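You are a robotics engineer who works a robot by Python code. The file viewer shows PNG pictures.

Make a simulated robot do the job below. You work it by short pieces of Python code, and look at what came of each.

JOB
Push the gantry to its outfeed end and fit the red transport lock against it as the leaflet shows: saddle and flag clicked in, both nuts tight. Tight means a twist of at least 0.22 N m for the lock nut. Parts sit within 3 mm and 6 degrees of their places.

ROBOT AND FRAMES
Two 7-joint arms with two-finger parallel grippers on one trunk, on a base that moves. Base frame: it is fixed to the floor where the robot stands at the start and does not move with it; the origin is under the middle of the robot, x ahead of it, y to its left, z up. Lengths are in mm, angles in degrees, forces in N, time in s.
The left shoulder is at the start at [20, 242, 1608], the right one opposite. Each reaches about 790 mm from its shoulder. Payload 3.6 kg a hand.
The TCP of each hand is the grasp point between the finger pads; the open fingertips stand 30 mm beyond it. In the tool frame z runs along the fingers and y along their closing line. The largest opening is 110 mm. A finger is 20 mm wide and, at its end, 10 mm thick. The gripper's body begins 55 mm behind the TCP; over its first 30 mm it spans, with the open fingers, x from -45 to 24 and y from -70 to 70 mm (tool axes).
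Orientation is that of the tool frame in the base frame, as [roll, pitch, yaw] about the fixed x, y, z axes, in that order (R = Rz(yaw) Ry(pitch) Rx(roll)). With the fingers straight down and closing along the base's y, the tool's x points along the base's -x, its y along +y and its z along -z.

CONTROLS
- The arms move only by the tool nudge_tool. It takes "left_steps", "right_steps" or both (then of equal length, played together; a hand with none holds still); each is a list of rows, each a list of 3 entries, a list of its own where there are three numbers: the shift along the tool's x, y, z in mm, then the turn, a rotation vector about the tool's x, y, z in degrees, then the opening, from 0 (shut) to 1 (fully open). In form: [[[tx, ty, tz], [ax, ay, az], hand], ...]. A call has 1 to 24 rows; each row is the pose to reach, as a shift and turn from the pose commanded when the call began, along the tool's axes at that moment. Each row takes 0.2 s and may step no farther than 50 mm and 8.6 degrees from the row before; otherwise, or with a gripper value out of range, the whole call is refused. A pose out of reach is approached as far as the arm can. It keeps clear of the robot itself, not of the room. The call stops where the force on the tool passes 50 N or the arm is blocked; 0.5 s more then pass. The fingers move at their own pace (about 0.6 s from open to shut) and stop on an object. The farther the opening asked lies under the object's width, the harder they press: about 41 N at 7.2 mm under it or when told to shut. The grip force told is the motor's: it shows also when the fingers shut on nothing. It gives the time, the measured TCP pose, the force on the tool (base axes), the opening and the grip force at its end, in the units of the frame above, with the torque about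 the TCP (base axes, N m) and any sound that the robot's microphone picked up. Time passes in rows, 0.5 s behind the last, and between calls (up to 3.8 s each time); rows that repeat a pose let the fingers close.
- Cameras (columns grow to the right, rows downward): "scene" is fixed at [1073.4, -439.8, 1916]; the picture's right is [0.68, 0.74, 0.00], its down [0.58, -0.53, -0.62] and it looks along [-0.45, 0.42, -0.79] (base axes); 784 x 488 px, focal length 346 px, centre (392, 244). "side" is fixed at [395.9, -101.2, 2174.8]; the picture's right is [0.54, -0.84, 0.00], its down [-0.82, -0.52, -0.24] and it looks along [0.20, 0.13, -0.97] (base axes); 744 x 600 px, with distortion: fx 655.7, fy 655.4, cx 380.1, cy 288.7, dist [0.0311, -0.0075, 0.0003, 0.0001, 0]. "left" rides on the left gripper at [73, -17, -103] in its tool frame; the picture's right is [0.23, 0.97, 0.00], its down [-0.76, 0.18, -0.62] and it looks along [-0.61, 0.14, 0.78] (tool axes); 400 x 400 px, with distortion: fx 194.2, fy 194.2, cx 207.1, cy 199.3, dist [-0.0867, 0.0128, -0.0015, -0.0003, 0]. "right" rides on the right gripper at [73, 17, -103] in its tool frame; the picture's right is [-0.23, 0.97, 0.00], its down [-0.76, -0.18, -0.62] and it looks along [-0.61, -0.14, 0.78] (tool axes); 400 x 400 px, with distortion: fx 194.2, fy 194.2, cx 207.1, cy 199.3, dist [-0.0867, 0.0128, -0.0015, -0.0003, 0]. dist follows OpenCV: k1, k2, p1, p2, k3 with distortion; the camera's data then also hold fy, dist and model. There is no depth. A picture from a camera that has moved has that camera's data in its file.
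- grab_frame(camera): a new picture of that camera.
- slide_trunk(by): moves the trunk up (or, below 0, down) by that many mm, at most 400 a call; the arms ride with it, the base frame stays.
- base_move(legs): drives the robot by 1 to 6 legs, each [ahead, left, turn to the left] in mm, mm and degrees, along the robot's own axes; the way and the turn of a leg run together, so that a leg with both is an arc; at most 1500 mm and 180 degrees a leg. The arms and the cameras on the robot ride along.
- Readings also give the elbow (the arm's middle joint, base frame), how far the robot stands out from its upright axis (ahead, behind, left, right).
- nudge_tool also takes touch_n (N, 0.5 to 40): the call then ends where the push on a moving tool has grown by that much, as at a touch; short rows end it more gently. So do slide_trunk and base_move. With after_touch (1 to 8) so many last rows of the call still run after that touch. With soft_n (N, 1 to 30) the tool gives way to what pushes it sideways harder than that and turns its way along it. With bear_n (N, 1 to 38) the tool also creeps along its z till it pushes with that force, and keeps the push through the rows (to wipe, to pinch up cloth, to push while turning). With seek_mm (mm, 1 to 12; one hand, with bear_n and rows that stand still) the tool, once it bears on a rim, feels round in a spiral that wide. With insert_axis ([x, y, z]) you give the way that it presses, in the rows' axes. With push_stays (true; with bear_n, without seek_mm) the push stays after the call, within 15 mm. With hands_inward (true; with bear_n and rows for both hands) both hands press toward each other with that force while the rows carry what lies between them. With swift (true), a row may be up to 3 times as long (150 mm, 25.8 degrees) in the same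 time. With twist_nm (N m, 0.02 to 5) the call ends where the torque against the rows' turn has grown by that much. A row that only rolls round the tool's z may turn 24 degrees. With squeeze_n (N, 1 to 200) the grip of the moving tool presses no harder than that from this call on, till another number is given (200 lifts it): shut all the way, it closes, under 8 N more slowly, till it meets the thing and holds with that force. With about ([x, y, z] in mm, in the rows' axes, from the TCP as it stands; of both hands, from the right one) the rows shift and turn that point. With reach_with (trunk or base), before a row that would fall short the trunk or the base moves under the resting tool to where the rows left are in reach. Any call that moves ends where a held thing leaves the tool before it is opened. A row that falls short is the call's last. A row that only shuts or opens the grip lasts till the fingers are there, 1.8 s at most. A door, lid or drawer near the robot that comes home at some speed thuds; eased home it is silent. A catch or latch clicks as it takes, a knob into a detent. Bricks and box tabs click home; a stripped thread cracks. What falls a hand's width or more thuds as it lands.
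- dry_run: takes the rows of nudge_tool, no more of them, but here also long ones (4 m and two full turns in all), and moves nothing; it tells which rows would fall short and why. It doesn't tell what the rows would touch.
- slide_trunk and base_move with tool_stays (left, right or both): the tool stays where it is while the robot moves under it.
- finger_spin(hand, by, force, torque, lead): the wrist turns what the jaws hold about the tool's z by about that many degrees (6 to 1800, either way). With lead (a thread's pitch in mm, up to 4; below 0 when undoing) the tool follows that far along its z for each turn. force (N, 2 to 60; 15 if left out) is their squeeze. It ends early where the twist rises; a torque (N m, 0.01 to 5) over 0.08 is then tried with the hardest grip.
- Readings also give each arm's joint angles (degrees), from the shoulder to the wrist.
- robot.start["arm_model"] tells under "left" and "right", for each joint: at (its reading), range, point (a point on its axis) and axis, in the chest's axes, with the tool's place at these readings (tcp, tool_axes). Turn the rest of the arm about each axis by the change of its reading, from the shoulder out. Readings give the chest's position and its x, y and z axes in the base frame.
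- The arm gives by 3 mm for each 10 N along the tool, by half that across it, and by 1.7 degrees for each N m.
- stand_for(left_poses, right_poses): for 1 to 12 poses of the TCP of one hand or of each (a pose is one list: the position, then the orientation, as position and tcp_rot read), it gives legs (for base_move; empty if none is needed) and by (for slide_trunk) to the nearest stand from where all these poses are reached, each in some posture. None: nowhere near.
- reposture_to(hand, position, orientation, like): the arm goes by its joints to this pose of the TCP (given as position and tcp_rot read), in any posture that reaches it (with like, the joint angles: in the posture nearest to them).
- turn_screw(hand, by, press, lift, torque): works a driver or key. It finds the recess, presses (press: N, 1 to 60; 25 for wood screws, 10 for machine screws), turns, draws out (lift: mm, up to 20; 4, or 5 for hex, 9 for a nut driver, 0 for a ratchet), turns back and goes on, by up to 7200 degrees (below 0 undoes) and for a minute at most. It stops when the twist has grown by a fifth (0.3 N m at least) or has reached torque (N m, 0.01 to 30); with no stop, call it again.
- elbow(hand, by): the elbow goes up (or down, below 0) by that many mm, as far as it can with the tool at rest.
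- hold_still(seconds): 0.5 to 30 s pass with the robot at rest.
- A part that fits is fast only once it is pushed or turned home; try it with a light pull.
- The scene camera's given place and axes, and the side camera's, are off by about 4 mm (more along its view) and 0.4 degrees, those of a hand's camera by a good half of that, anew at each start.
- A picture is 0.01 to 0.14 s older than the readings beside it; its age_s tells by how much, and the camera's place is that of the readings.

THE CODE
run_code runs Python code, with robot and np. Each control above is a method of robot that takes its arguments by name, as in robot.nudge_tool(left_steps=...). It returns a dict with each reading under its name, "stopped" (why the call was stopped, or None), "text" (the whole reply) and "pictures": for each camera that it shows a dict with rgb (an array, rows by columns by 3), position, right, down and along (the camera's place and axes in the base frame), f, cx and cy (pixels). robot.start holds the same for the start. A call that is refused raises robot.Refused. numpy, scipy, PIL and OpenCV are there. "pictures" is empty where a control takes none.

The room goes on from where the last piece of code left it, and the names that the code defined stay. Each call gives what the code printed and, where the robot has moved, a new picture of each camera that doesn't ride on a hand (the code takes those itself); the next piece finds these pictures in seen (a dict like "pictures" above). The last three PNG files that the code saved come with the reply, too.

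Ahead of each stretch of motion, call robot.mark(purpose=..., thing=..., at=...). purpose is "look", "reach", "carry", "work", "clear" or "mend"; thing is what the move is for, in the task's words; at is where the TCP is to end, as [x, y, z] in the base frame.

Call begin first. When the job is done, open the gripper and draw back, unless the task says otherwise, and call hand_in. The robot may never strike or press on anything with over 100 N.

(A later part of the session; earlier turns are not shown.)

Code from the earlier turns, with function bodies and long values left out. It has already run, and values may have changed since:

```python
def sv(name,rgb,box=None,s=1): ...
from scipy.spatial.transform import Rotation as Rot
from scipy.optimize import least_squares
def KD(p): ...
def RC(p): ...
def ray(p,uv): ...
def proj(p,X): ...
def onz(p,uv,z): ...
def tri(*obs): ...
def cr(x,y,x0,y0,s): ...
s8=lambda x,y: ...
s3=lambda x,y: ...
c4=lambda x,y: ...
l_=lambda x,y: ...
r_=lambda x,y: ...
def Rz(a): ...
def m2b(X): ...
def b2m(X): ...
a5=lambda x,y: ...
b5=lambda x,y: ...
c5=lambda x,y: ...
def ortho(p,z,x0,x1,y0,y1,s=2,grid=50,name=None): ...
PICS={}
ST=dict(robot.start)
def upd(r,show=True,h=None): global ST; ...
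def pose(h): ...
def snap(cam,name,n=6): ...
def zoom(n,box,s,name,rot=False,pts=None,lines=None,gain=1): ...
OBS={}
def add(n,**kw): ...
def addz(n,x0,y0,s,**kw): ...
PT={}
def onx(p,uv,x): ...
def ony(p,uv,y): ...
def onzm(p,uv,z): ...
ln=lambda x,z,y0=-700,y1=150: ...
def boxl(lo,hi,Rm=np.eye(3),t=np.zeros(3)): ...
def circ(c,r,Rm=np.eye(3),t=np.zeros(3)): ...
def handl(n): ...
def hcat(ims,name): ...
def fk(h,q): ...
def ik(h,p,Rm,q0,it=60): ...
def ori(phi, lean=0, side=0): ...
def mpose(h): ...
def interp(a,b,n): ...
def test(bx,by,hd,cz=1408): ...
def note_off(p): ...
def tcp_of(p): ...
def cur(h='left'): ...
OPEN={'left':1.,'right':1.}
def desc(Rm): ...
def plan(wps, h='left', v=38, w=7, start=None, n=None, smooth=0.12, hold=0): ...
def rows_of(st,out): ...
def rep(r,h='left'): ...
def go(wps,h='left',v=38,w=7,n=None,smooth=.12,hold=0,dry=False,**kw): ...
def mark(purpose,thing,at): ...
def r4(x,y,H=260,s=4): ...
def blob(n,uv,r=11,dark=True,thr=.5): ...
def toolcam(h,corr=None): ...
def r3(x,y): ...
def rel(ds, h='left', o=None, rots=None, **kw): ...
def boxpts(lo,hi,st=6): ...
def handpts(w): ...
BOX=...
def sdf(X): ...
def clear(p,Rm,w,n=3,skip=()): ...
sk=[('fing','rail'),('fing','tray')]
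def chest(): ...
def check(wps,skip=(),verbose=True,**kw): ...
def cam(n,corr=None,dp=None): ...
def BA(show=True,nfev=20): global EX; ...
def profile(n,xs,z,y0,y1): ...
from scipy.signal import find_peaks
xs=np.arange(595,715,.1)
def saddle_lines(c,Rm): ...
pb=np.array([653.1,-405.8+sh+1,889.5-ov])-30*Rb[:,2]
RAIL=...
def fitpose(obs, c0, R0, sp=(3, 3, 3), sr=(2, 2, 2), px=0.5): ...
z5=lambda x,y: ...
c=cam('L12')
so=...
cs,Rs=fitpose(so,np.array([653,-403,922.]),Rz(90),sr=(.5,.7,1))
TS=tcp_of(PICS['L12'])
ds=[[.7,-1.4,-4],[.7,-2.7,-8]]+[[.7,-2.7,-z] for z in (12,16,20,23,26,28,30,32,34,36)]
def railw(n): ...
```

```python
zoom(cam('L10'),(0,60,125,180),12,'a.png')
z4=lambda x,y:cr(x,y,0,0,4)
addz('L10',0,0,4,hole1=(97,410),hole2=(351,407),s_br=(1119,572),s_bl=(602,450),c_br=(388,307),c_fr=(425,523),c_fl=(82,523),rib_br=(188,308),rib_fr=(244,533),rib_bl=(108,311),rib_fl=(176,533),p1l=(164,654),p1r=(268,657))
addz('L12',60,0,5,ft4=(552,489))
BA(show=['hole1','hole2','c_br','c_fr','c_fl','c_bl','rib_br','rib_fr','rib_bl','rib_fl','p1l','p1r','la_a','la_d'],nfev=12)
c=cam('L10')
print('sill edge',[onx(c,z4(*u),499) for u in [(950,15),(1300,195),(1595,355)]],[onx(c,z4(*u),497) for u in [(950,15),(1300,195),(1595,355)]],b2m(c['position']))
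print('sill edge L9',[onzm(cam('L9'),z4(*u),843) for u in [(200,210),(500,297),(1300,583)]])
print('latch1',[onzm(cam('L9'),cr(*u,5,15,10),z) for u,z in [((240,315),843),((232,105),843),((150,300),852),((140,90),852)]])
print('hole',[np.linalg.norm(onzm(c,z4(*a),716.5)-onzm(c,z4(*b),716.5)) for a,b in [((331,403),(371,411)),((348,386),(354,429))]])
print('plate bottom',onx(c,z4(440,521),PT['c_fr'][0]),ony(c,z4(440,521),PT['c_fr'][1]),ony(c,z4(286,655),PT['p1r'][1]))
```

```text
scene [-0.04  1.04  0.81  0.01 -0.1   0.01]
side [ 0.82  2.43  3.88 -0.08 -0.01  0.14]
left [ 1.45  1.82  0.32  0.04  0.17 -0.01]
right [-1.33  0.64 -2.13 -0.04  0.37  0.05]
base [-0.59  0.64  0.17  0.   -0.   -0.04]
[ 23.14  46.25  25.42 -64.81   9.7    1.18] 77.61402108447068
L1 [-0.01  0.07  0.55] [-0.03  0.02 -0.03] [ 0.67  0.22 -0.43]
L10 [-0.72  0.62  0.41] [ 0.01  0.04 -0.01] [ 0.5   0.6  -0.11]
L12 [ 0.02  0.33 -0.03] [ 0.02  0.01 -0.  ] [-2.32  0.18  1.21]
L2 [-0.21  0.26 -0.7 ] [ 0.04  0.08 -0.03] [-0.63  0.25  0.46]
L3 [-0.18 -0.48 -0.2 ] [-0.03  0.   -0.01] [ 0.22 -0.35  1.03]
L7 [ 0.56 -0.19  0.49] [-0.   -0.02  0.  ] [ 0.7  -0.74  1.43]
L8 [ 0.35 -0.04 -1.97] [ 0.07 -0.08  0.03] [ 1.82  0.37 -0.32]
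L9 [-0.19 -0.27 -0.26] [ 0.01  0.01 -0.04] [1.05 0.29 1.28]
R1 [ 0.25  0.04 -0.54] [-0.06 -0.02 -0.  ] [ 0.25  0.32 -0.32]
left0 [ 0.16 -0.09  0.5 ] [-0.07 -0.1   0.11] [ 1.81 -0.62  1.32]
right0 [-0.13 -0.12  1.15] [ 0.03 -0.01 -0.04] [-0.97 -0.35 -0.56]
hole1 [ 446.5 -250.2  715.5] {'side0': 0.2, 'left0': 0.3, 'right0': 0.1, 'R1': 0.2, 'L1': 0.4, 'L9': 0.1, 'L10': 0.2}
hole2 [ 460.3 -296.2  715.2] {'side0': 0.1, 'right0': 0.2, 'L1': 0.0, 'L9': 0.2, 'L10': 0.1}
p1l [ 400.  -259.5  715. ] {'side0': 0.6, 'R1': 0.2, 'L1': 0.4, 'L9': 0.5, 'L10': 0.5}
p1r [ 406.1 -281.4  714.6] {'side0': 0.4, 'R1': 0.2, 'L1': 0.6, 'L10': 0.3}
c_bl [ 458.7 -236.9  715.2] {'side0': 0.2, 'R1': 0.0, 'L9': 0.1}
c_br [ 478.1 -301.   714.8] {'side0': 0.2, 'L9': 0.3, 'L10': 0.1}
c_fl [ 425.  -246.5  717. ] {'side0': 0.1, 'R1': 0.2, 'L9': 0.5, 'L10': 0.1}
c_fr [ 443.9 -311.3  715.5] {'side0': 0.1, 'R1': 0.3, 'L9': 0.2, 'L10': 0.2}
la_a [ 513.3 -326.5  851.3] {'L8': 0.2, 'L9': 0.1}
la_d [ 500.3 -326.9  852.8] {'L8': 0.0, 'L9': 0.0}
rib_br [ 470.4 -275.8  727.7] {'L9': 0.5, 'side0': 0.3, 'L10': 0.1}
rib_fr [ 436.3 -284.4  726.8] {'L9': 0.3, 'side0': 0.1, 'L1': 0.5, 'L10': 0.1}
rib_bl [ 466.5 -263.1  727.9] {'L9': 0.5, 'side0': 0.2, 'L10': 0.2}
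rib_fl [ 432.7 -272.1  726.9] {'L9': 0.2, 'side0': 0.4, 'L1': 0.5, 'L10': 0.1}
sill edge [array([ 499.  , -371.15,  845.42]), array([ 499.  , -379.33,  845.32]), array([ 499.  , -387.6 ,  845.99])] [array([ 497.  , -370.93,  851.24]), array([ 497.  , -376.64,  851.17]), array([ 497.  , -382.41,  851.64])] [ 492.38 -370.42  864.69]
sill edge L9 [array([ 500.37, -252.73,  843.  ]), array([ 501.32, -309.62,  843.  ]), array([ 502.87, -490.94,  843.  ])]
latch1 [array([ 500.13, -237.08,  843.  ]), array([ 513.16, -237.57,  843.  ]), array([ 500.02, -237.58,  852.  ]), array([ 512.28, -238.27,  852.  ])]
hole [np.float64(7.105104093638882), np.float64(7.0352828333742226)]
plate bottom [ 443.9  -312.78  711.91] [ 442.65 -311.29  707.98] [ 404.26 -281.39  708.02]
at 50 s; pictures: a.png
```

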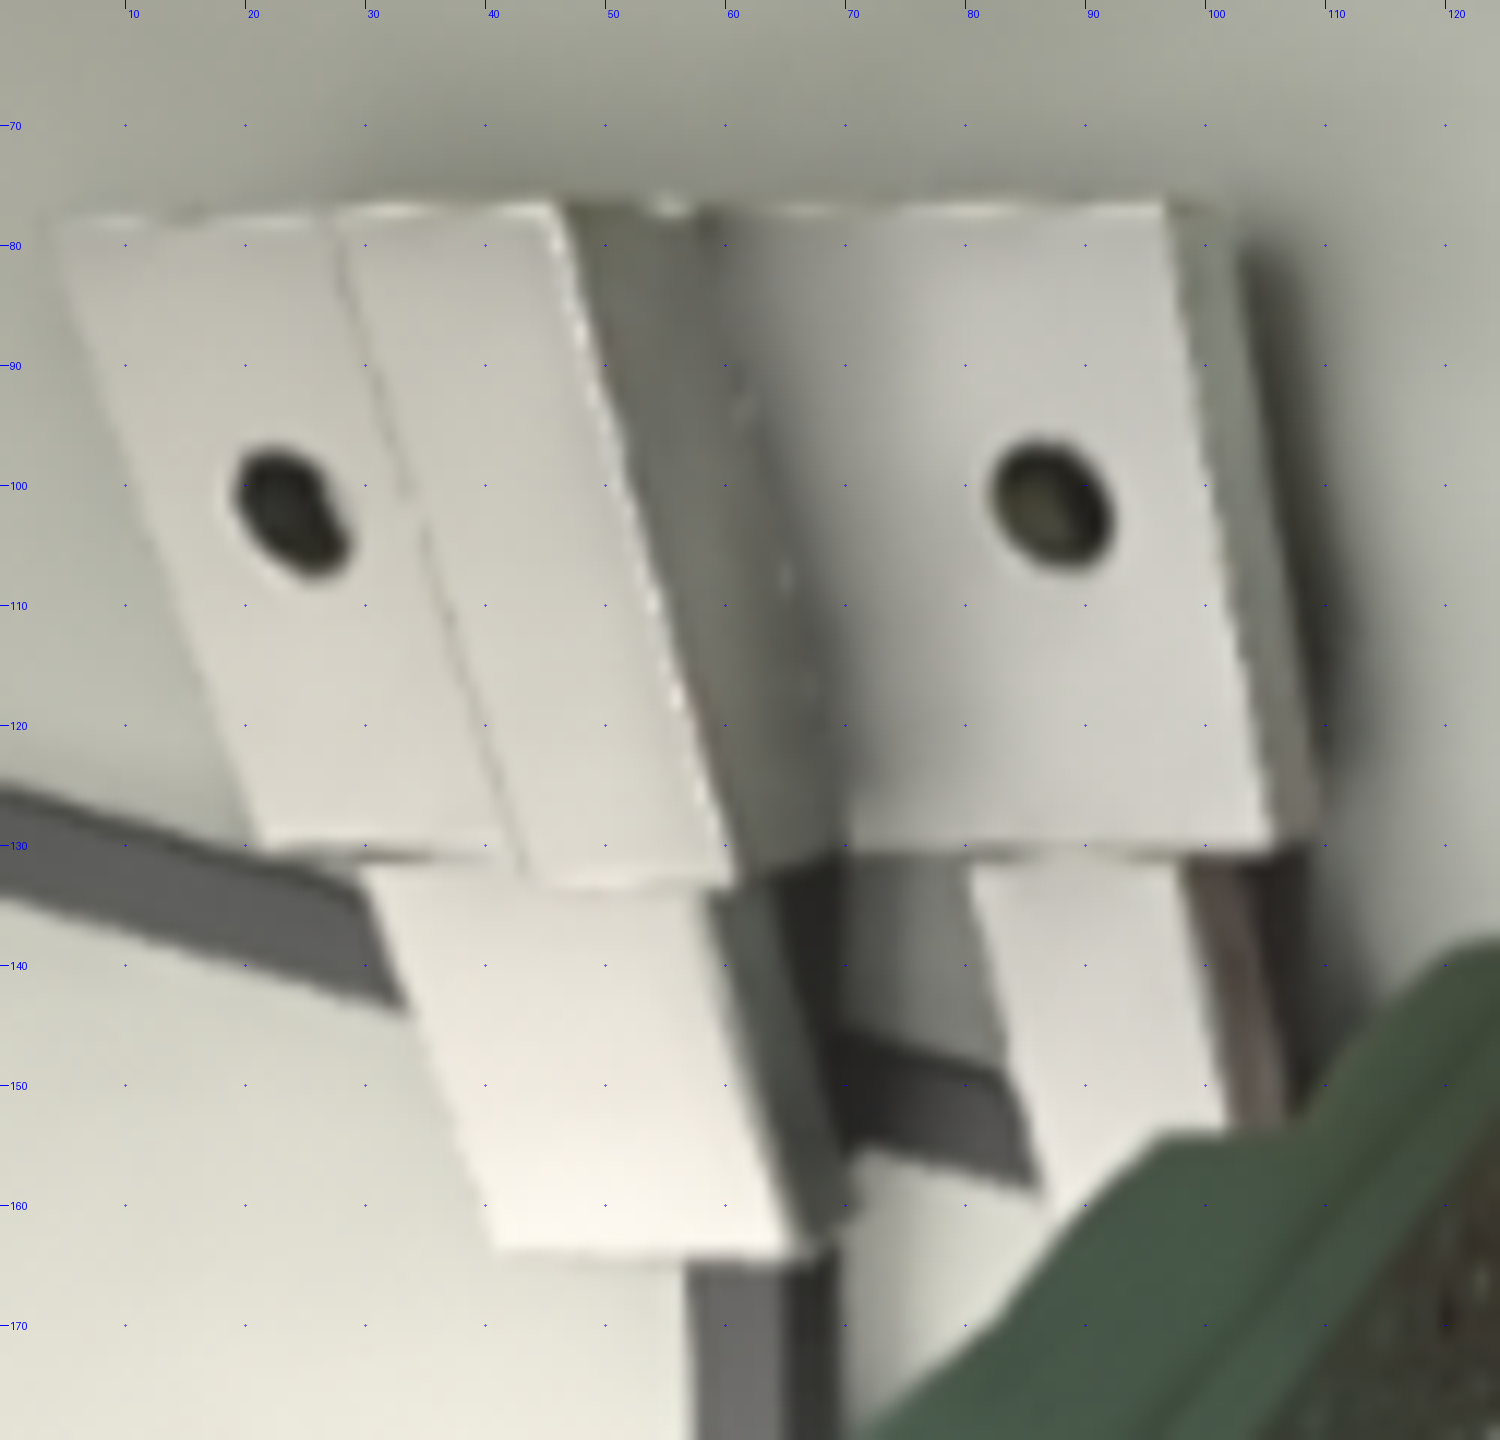

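```python
BOX.update(wall=([499,-900,0],[532,300,841.5]),latch1=([499,-238.5,800],[514,-203,852.5]),latch2=([499,-360,800],[515,-324.5,852.5]))
RIB=np.array([451.5,-273.85,727.3])
for phi,lean,sh in [(16,-4,8),(16,-8,8),(16,-10,8),(10,-4,8),(10,-6,8),(10,-8,8),(6,-4,8),(6,-6,8),(2,-3,8),(2,-4,8)]:
    Ra=ori(phi,lean); Rb=ori(90,lean)
    pa=RIB+[0,0,-8]+Rz(16)@[sh,0,0]-30*Ra[:,2]; pb=np.array([653,-425.5+sh,903])-30*Rb[:,2]
    print(phi,lean,sh,clear(pa,Ra,32,2,skip=sk),clear(pb,Rb,25,2,skip=sk))
```

```text
16 -4 8 [(2.4, 'cam', 'latch1'), (7.3, 'body', 'wall')] [(2.1, 'wrist', 'cable'), (7.7, 'motor', 'cable')]
16 -8 8 [(4.2, 'cam', 'latch1'), (13.2, 'body', 'wall')] [(-9.0, 'wrist', 'cable'), (4.6, 'flange', 'cable')]
16 -10 8 [(6.2, 'cam', 'latch1'), (16.1, 'body', 'wall')] [(-9.9, 'wrist', 'cable'), (-0.2, 'flange', 'cable')]
10 -4 8 [(5.1, 'cam', 'latch1'), (10.6, 'cam', 'wall')] [(2.1, 'wrist', 'cable'), (7.7, 'motor', 'cable')]
10 -6 8 [(4.3, 'cam', 'latch1'), (13.0, 'cam', 'wall')] [(-3.8, 'wrist', 'cable'), (6.4, 'motor', 'cable')]
10 -8 8 [(4.2, 'cam', 'latch1'), (15.2, 'cam', 'wall')] [(-9.0, 'wrist', 'cable'), (4.6, 'flange', 'cable')]
6 -4 8 [(6.8, 'cam', 'latch1'), (10.6, 'cam', 'wall')] [(2.1, 'wrist', 'cable'), (7.7, 'motor', 'cable')]
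6 -6 8 [(5.6, 'cam', 'latch1'), (13.0, 'cam', 'wall')] [(-3.8, 'wrist', 'cable'), (6.4, 'motor', 'cable')]
2 -3 8 [(9.4, 'cam', 'wall'), (9.6, 'cam', 'latch1')] [(5.1, 'wrist', 'cable'), (8.7, 'motor', 'cable')]
2 -4 8 [(8.8, 'cam', 'latch1'), (10.6, 'cam', 'wall')] [(2.1, 'wrist', 'cable'), (7.7, 'motor', 'cable')]
at 50 s; pictures: none, as the robot has not moved
```

```python
p0,R0=cur()
W1=[(p0+[0,0,-1],R0,.92),(p0+[0,2,35],R0,.92),(p0+[-10,8,62],ori(88,-4),.8)]
mark('clear','saddle',W1[-1][0])
out=[(p0+[0,0,-2],R0,.92),(p0+[0,0,-2],R0,.92),(p0+[0,0,3],R0,.92),(p0+[0,1,16],R0,.92),(p0+[-1,3,34],ori(90,-7),.92),(p0+[-6,6,52],ori(89,-5),.9),(p0+[-12,8,62],ori(87,-4),.8)]
r=robot.nudge_tool(left_steps=rows_of((p0,R0),out)); OPEN['left']=.8; rep(r)
snap('left','L16')
Ra=ori(7,-2); pa=RIB+[0,-1,-8]+Rz(16)@[8,0,0]-30*Ra[:,2]; print(pa,clear(pa,Ra,34,4,skip=sk))
W=[([530,-320,945],ori(40,-3),.45),(pa+[-6,-5,165],Ra,.31),(pa+[-2,0,28],Ra,.31)]
check(W,v=32)
zoom(cam('L16'),(130,80,300,240),8,'a.png');
```

```text
t 51.7 stopped None | pos [ 641.  -391.   970.2] phi/lean/side [87.  -4.1 -0. ] F [-0.6 -0.7 -0.2] M [ 0.01 -0.03  0.01] w 87.8 0.0 q [36.1, 46.8, -52.4, 84.5, 84.7, -100.0, -0.8] elbow [ 485. -171. 1227.]
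    left joints allow a turn about the tool's z of: [170.0, -170.0]
[ 458.15 -272.77  749.28] [(7.5, 'cam', 'latch1'), (8.1, 'cam', 'wall'), (12.2, 'body', 'latch2'), (12.2, 'body', 'wall')]
[ 635. -387.  969.] [84. -4.  0.] 0.78 [ 35.  48. -53.  87.  84. -99.  -3.] 0 [ 481. -165. 1228.] [(40.0, 'wrist', 'cable')]
[ 622. -379.  966.] [79. -4.  0.] 0.74 [ 33.  50. -53.  90.  84. -98.  -7.] 0 [ 476. -152. 1229.] [(50.9, 'body', 'cable')]
[ 606. -369.  962.] [72. -4.  0.] 0.69 [ 30.  53. -53.  94.  82. -96. -12.] 0 [ 470. -137. 1232.] [(54.1, 'fing', 'rail')]
[ 590. -359.  959.] [66. -4.  0.] 0.64 [ 28.  55. -53.  98.  80. -93. -17.] 0 [ 464. -123. 1236.] [(50.5, 'fing', 'rail')]
[ 574. -348.  955.] [59. -3.  0.] 0.59 [ 25.  57. -54. 102.  78. -91. -23.] 0 [ 458. -109. 1241.] [(47.7, 'fing', 'rail')]
[ 559. -338.  951.] [52. -3.  0.] 0.54 [ 22.  60. -54. 105.  76. -88. -28.] 0 [ 452.  -97. 1247.] [(48.5, 'fing', 'rail')]
[ 543. -328.  948.] [45. -3.  0.] 0.49 [ 20.  62. -55. 108.  74. -85. -34.] 0 [ 447.  -86. 1253.] [(56.4, 'fing', 'rail')]
[ 527. -319.  943.] [39. -3.  0.] 0.44 [ 17.  64. -56. 111.  71. -82. -39.] 0 [ 442.  -76. 1258.] [(63.2, 'fing', 'latch2')]
[ 511. -310.  938.] [32. -3.  0.] 0.42 [ 15.  66. -57. 113.  68. -79. -45.] 0 [ 437.  -68. 1263.] [(54.6, 'fing', 'latch2')]
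[ 495. -301.  931.] [25. -3.  0.] 0.39 [ 13.  67. -58. 114.  65. -76. -50.] 0 [ 433.  -61. 1267.] [(48.4, 'fing', 'latch2')]
[ 480. -293.  925.] [19. -2.  0.] 0.36 [ 11.  68. -60. 116.  61. -73. -55.] 0 [ 429.  -56. 1271.] [(43.2, 'fing', 'latch2')]
[ 465. -285.  917.] [12. -2.  0.] 0.33 [  9.  69. -61. 116.  58. -70. -60.] 0 [ 425.  -51. 1272.] [(41.0, 'fing', 'latch2')]
[ 456. -279.  900.] [ 9. -2.  0.] 0.31 [  8.  68. -63. 114.  54. -67. -64.] 0 [ 420.  -52. 1266.] [(38.4, 'fing', 'latch2')]
[ 453. -276.  875.] [ 7. -2. -0.] 0.31 [  7.  65. -64. 109.  52. -64. -68.] 0 [ 415.  -58. 1251.] [(31.6, 'fing', 'wall')]
[ 454. -275.  845.] [ 7. -2. -0.] 0.31 [  6.  61. -64. 102.  50. -60. -71.] 0 [ 410.  -68. 1232.] [(30.4, 'fing', 'wall')]
[ 455. -274.  814.] [ 7. -2. -0.] 0.31 [  7.  56. -65.  95.  48. -56. -74.] 0 [ 404.  -81. 1214.] [(23.1, 'body', 'latch2')]
[ 456. -273.  790.] [ 7. -2. -0.] 0.31 [  7.  53. -66.  88.  47. -53. -77.] 0 [ 399.  -92. 1199.] [(14.6, 'body', 'latch2')]
[ 456. -273.  777.] [ 7. -2. -0.] 0.31 [  7.  51. -66.  84.  47. -51. -79.] 0 [ 396.  -99. 1192.] [(14.2, 'body', 'latch2')]
every row is in reach
at 52 s; pictures: scene, side, a.png
```

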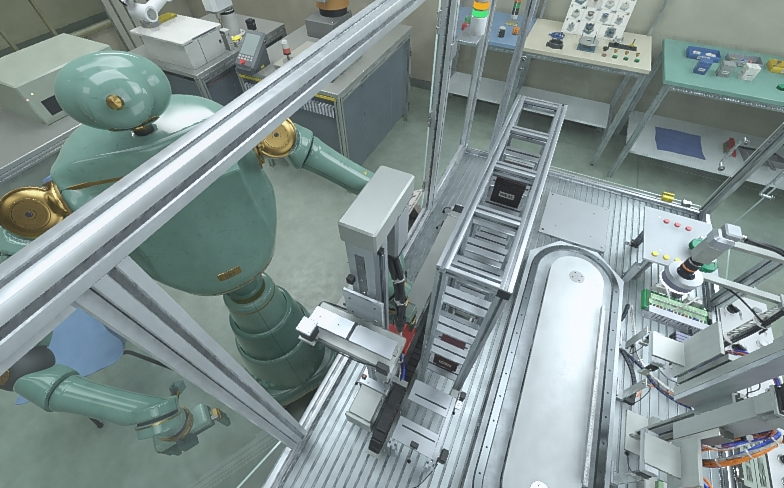

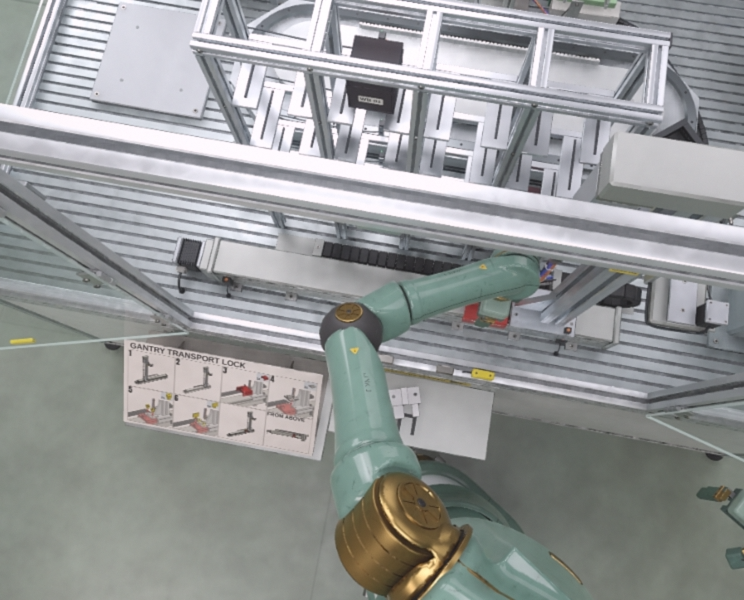

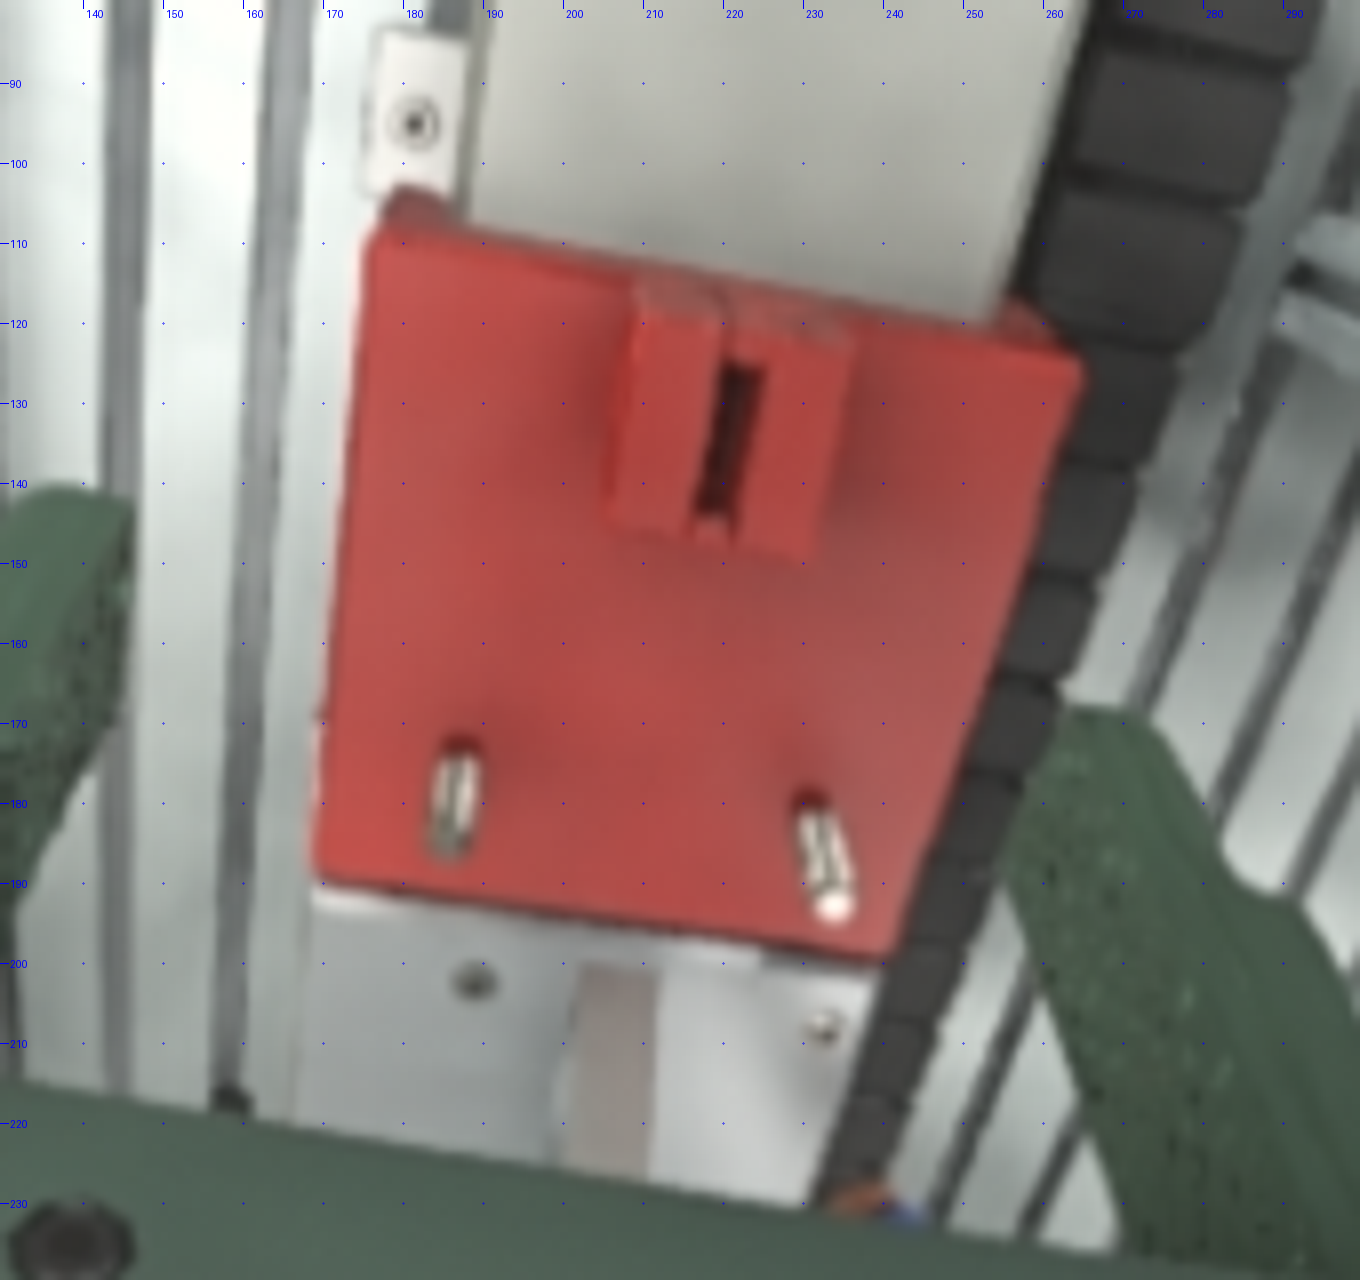

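```python
mark('reach','clamp plate',pa)
go(W,v=32)
snap('left','L17');snap('side','S6');snap('scene','C6')
addz('L16',130,80,8,ft4=(415,123),Eph1=(475,982),Eph2=(824,1029),Sbl=(366,231),Sbr=(1087,364),Sfl=(310,876),Sfr=(897,955),Sst1=(451,844),Sst2=(833,904),Sslot=(729,440),Sb1=(460,750),Sb2=(812,800))
addz('L15',60,0,5,Sbl=(446,560),Sbr=(1092,713),Sb1=(530,1012),Sb2=(832,1066),Sslot=(772,758),ft4=(533,492))
def clamp_lines(c,Rm):
    # origin: middle between the holes, on the plate's top
    L=boxl([-19.6,-33.7,-7.5],[16,33.7,0],Rm,c)+boxl([-19.6,-6.5,0],[16,6.5,12],Rm,c)+boxl([-47.5,5.5,-7.5],[-19.6,28,-.3],Rm,c)+boxl([-47.5,-27,-7.5],[-19.6,-13,-.3],Rm,c)
    for y in(-24,24): L+=circ([0,y,0],3.5,Rm,c)
    return L
CL0=(PT['hole1']+PT['hole2'])/2
zoom(cam('L17'),(130,90,300,240),8,'a.png',lines=clamp_lines(CL0,Rz(16.5)));zoom(cam('S6'),(440,260,585,350),10,'b.png');
```

```text
t 55.6 stopped None | pos [ 455.9 -273.   777.1] phi/lean/side [ 7.  -2.1 -0. ] F [-0.6 -0.2  0.6] M [-0.03 -0.01 -0.03] w 33.7 0.0 q [7.8, 51.1, -67.2, 84.1, 46.4, -50.2, -78.7] elbow [ 396. -102. 1192.]
    left joints allow a turn about the tool's z of: [150.0, -300.0]
at 56 s; pictures: scene, side, a.png, b.png
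```

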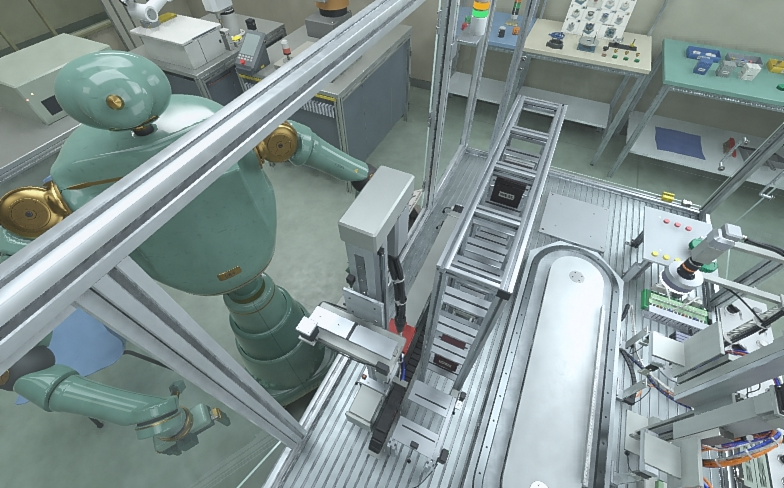

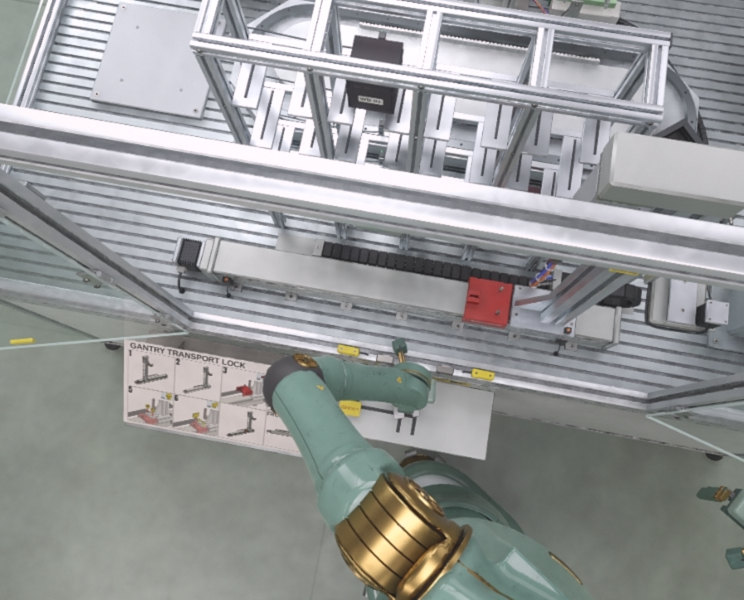

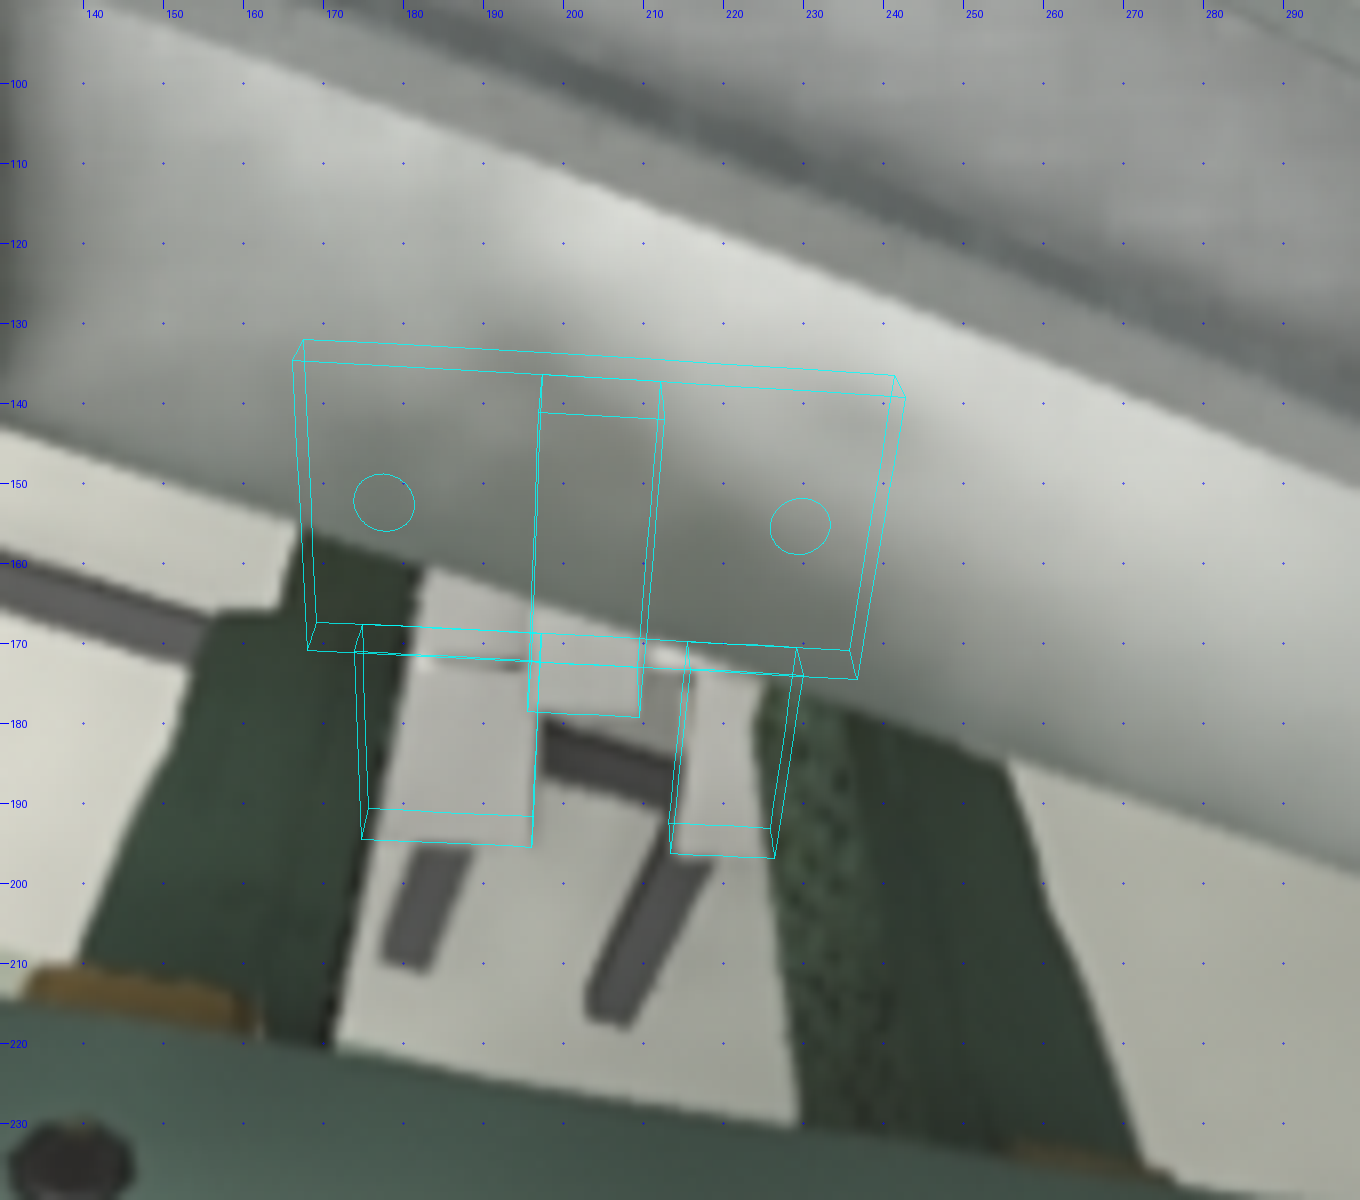

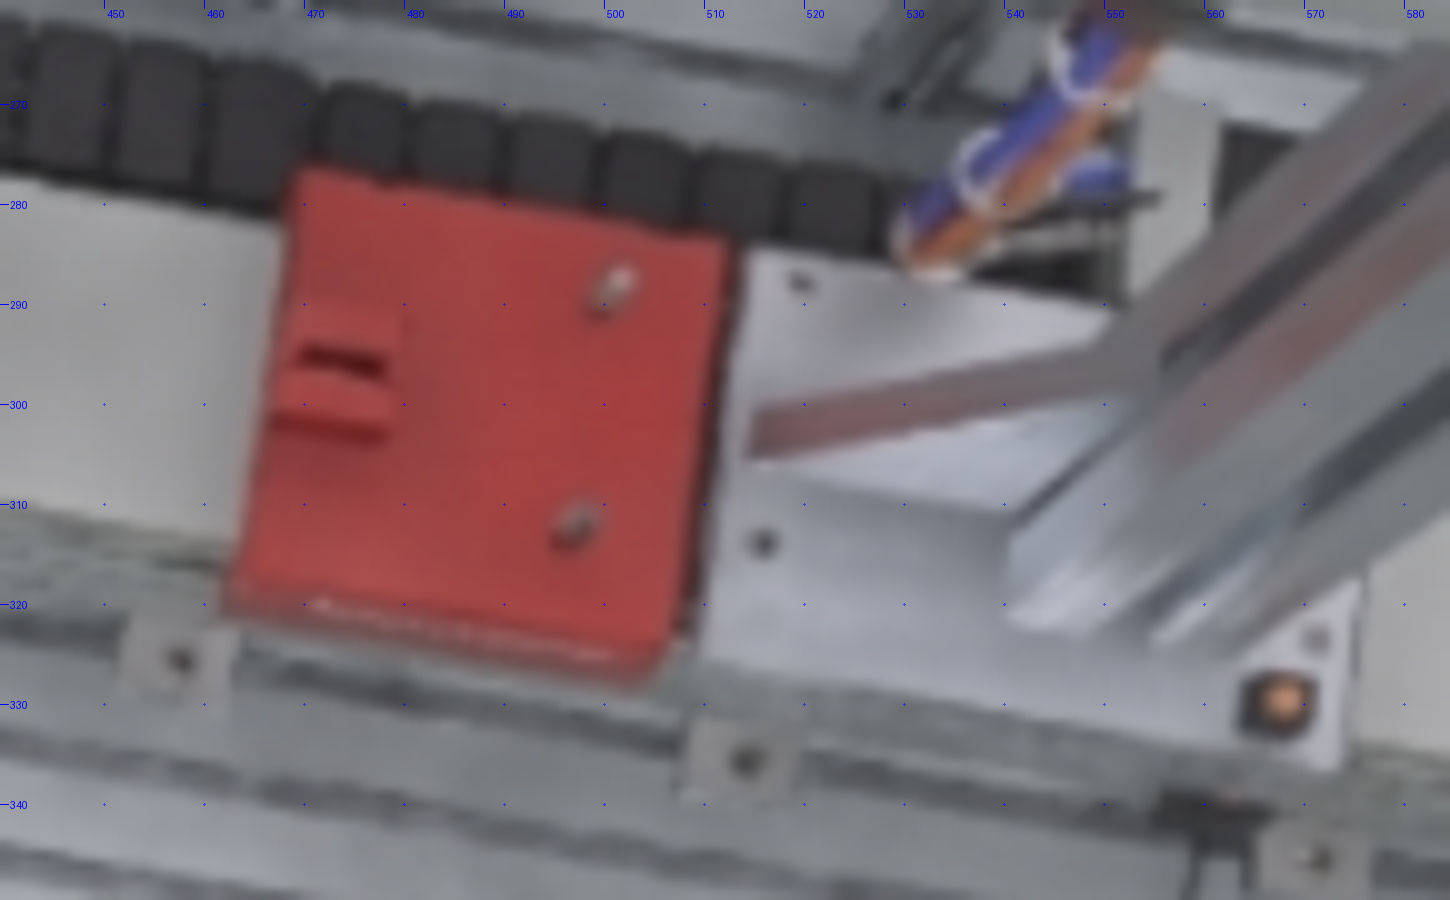

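```python
go([(pa,Ra,None)],n=6,touch_n=4)
if ST['stopped'] is None:
    rel([[0,0,0]]*3,o=[.2,.1,0])
addz('S6',440,260,10,Sbr=(297,166),Sfr=(734,238),Sst2=(622,274),Sslot=(342,360),Sbl=(229,580),Sfl=(668,656))
BA(show=['Sbl','Sbr','Sfl','Sfr','Sst1','Sst2','Sslot','Sb1','Sb2','Eph1','Eph2','ft4','nut1','nut2'],nfev=12)
```

```text
t 57.2 stopped None | pos [ 459.6 -272.3  750.5] phi/lean/side [ 7.1 -2.1  0. ] F [-0.1  0.6 -0.6] M [-0.02 -0.    0.  ] w 33.7 0.1 q [8.9, 46.8, -68.2, 75.4, 46.6, -45.6, -83.2] elbow [ 393. -120. 1178.]
    left joints allow a turn about the tool's z of: [150.0, -300.0]
t 58.7 stopped None | pos [ 459.  -272.2  750.3] phi/lean/side [ 7.  -2.1  0.1] F [0.1 0.3 1.6] M [ 0.05 -0.02  0.  ] w 13.0 40.5 q [8.9, 46.7, -68.2, 75.4, 46.5, -45.7, -83.1] elbow [ 393. -120. 1178.]
    left_mean force: [-0.2, 0.18, 0.53] | right_mean force: [0.27, -0.09, -0.02] | left joints allow a turn about the tool's z of: [150.0, -300.0]
scene [-0.07  1.08  0.83  0.01 -0.1   0.01]
side [ 1.37  2.4   3.79 -0.08 -0.04  0.15]
left [ 1.54  1.7   0.34  0.02  0.15 -0.01]
right [-1.36  0.65 -2.26 -0.04  0.38  0.06]
base [-0.58  0.47  0.15  0.    0.   -0.04]
[ 23.26  46.22  25.4  -64.95   9.71   1.22] 84.6143397162109
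L1 [-0.01  0.08  0.54] [-0.03  0.02 -0.03] [ 0.63  0.18 -0.25]
L10 [-0.81  0.54  0.44] [ 0.01  0.04 -0.01] [0.49 0.65 0.07]
L12 [-0.77  0.68  0.02] [ 0.02  0.04 -0.01] [-2.37  0.18  1.39]
L15 [ 0.45  1.04 -0.15] [ 0.01 -0.01  0.  ] [ 0.46  0.5  -0.3 ]
L16 [ 0.61 -0.5   0.08] [-0.02 -0.04  0.  ] [ 0.47 -0.92 -0.74]
L2 [-0.23  0.28 -0.71] [ 0.04  0.08 -0.03] [-0.8   0.24  0.55]
L3 [-0.23 -0.6  -0.22] [-0.03  0.   -0.01] [ 0.06 -0.36  1.12]
L7 [ 0.48 -0.26  0.6 ] [-0.   -0.02 -0.  ] [ 0.53 -0.76  1.52]
L8 [ 0.31 -0.13 -1.91] [ 0.07 -0.08  0.02] [ 1.77  0.44 -0.16]
L9 [-0.24 -0.37 -0.23] [ 0.01  0.01 -0.04] [1.05 0.34 1.46]
R1 [ 0.28  0.05 -0.62] [-0.06 -0.02 -0.  ] [ 0.25  0.32 -0.32]
left0 [ 0.14 -0.09  0.53] [-0.07 -0.09  0.11] [ 1.77 -0.66  1.5 ]
right0 [-0.12 -0.13  1.05] [ 0.03 -0.01 -0.04] [-0.97 -0.35 -0.56]
nut1 [ 468.2 -147.   725.6] {'side0': 0.4, 'left0': 0.3, 'right0': 0.4, 'R1': 0.1, 'L1': 0.2, 'L9': 0.1}
nut2 [ 473.7 -191.3  725.8] {'side0': 0.1, 'left0': 0.2, 'right0': 0.4, 'R1': 0.1, 'L9': 0.1}
Eph2 [ 689.8 -462.2  889.3] {'L8': 0.1, 'S4': 0.5, 'L7': 0.1, 'L16': 0.1}
Eph1 [ 635.8 -462.2  889. ] {'L8': 0.3, 'S4': 0.2, 'L7': 0.1, 'L16': 0.1}
ft4 [ 608.1 -357.7  809.8] {'L8': 0.0, 'S4': 0.3, 'L12': 0.2, 'L16': 0.1, 'L15': 0.2}
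Sbl [ 609.9 -360.9  888.4] {'L16': 0.3, 'L15': 0.3, 'S6': 1.0}
Sbr [ 695.  -359.7  892.9] {'L16': 0.3, 'L15': 0.2, 'S6': 0.1}
Sfl [ 610.  -447.   889.8] {'L16': 0.2, 'S6': 0.4}
Sfr [ 698.  -449.1  885.9] {'L16': 0.1, 'S6': 0.2}
Sst2 [ 677.3 -423.5  916.5] {'L16': 0.1, 'S6': 0.2}
Sslot [ 654.1 -373.2  902.1] {'L16': 0.4, 'L15': 0.3, 'S6': 0.2}
Sb1 [ 628.9 -424.4  888.8] {'L16': 0.0, 'L15': 0.0}
Sb2 [ 677.4 -422.5  891.5] {'L16': 0.0, 'L15': 0.0}
at 59 s; pictures: scene, side
```

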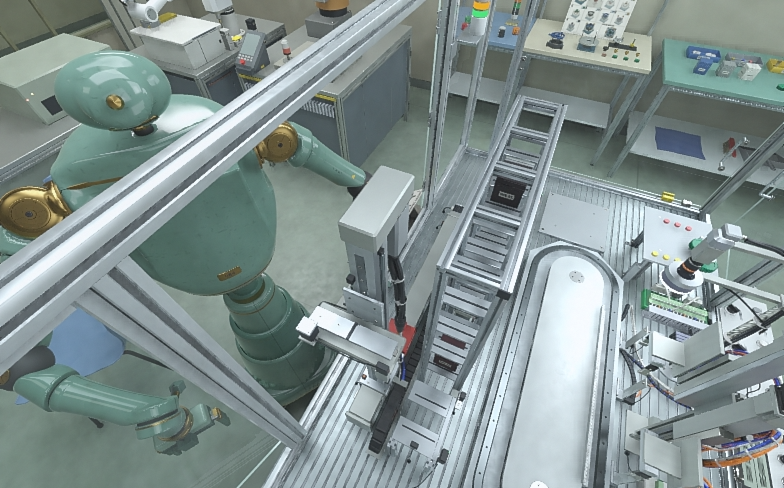

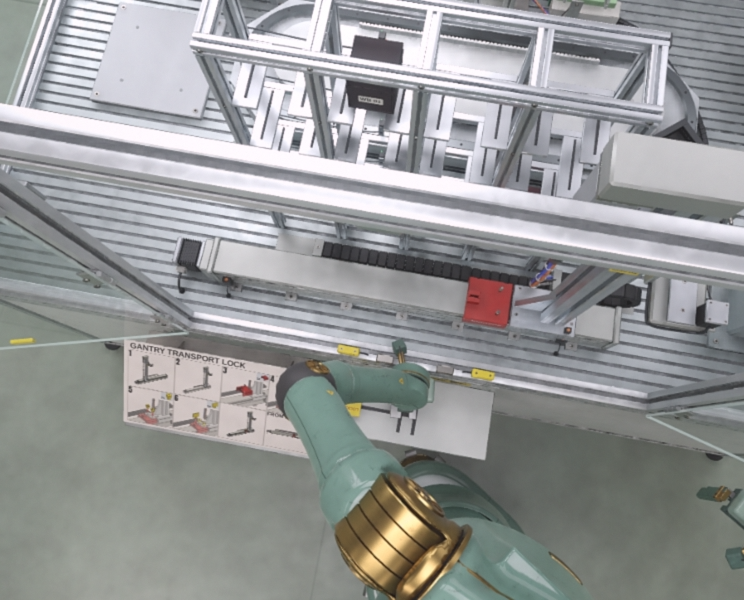

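```python
SM=dict(Sbl=[42.5,42.5,0],Sbr=[42.5,-42.5,0],Sfl=[-42.5,42.5,0],Sfr=[-42.5,-42.5,0],Sst1=[-19.3,24,26],Sst2=[-19.3,-24,26],Sb1=[-19.3,24,0],Sb2=[-19.3,-24,0],Sslot=[31.8,0,18])
SC,SR=fitpose([(cam(n),X,u) for k,X in SM.items() for n,u in OBS[k].items()],np.array([653,-404,890.5]),Rz(90),sr=(.1,.1,.3)); print(SC)
for k in ['Sst1','Sst2']: print(onzm(cam('L16'),OBS[k]['L16'],SC[2]+26))
p0,R0=cur(); Rb=ori(90,-2); pb=np.array([653,-417.3,SC[2]+42.5])
W=[(p0+[-3,0,40],R0,0),(p0+[-5,-3,170],R0,0),([540,-335,975],ori(45,-2),0),(pb+[-8,8,52],Rb,0),(pb+[0,0,38],Rb,0)]
check(W,v=30,verbose=False)
mark('carry','clamp plate',pb)
go(W,v=30)
snap('left','L18');snap('side','S7')
zoom(cam('L18'),(140,100,280,220),11,'a.png',lines=saddle_lines(SC,SR));zoom(cam('L18'),(140,100,280,220),11,'b.png');
```

```text
res [-0.   0.4 -0.4 -0.2  1.1 -0.7  0.   0.7 -0.1  0.4  0.3 -0.   0.2 -0.2 -0.3 -1.  -0.3  0.  -1.4 -0.2 -0.4  0.2  0.5 -0.4 -0.6 -0.   0.3 -0.4  0.  -0.1 -0.1
 -0.1 -0.2 -0.   0.1 -0.4 -0.1  0.5 -0.7 -0.4] drot [-0.02 -0.    0.13]
[ 653.08 -402.83  892.07]
[ 629.44 -421.91  918.07]
[ 676.75 -422.58  918.07]
every row is in reach
t 63.3 stopped None | pos [ 654.5 -417.9  973.3] phi/lean/side [90.  -2.   0.1] F [ 0.4  0.2 -1.1] M [0.04 0.   0.05] w 13.0 41.2 q [40.0, 43.3, -54.1, 79.2, 85.5, -98.4, -0.2] elbow [ 489. -194. 1229.]
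    left joints allow a turn about the tool's z of: [170.0, -170.0] | the left wrist leant on something, up to 9 N
at 63 s; pictures: scene, side, a.png, b.png
```

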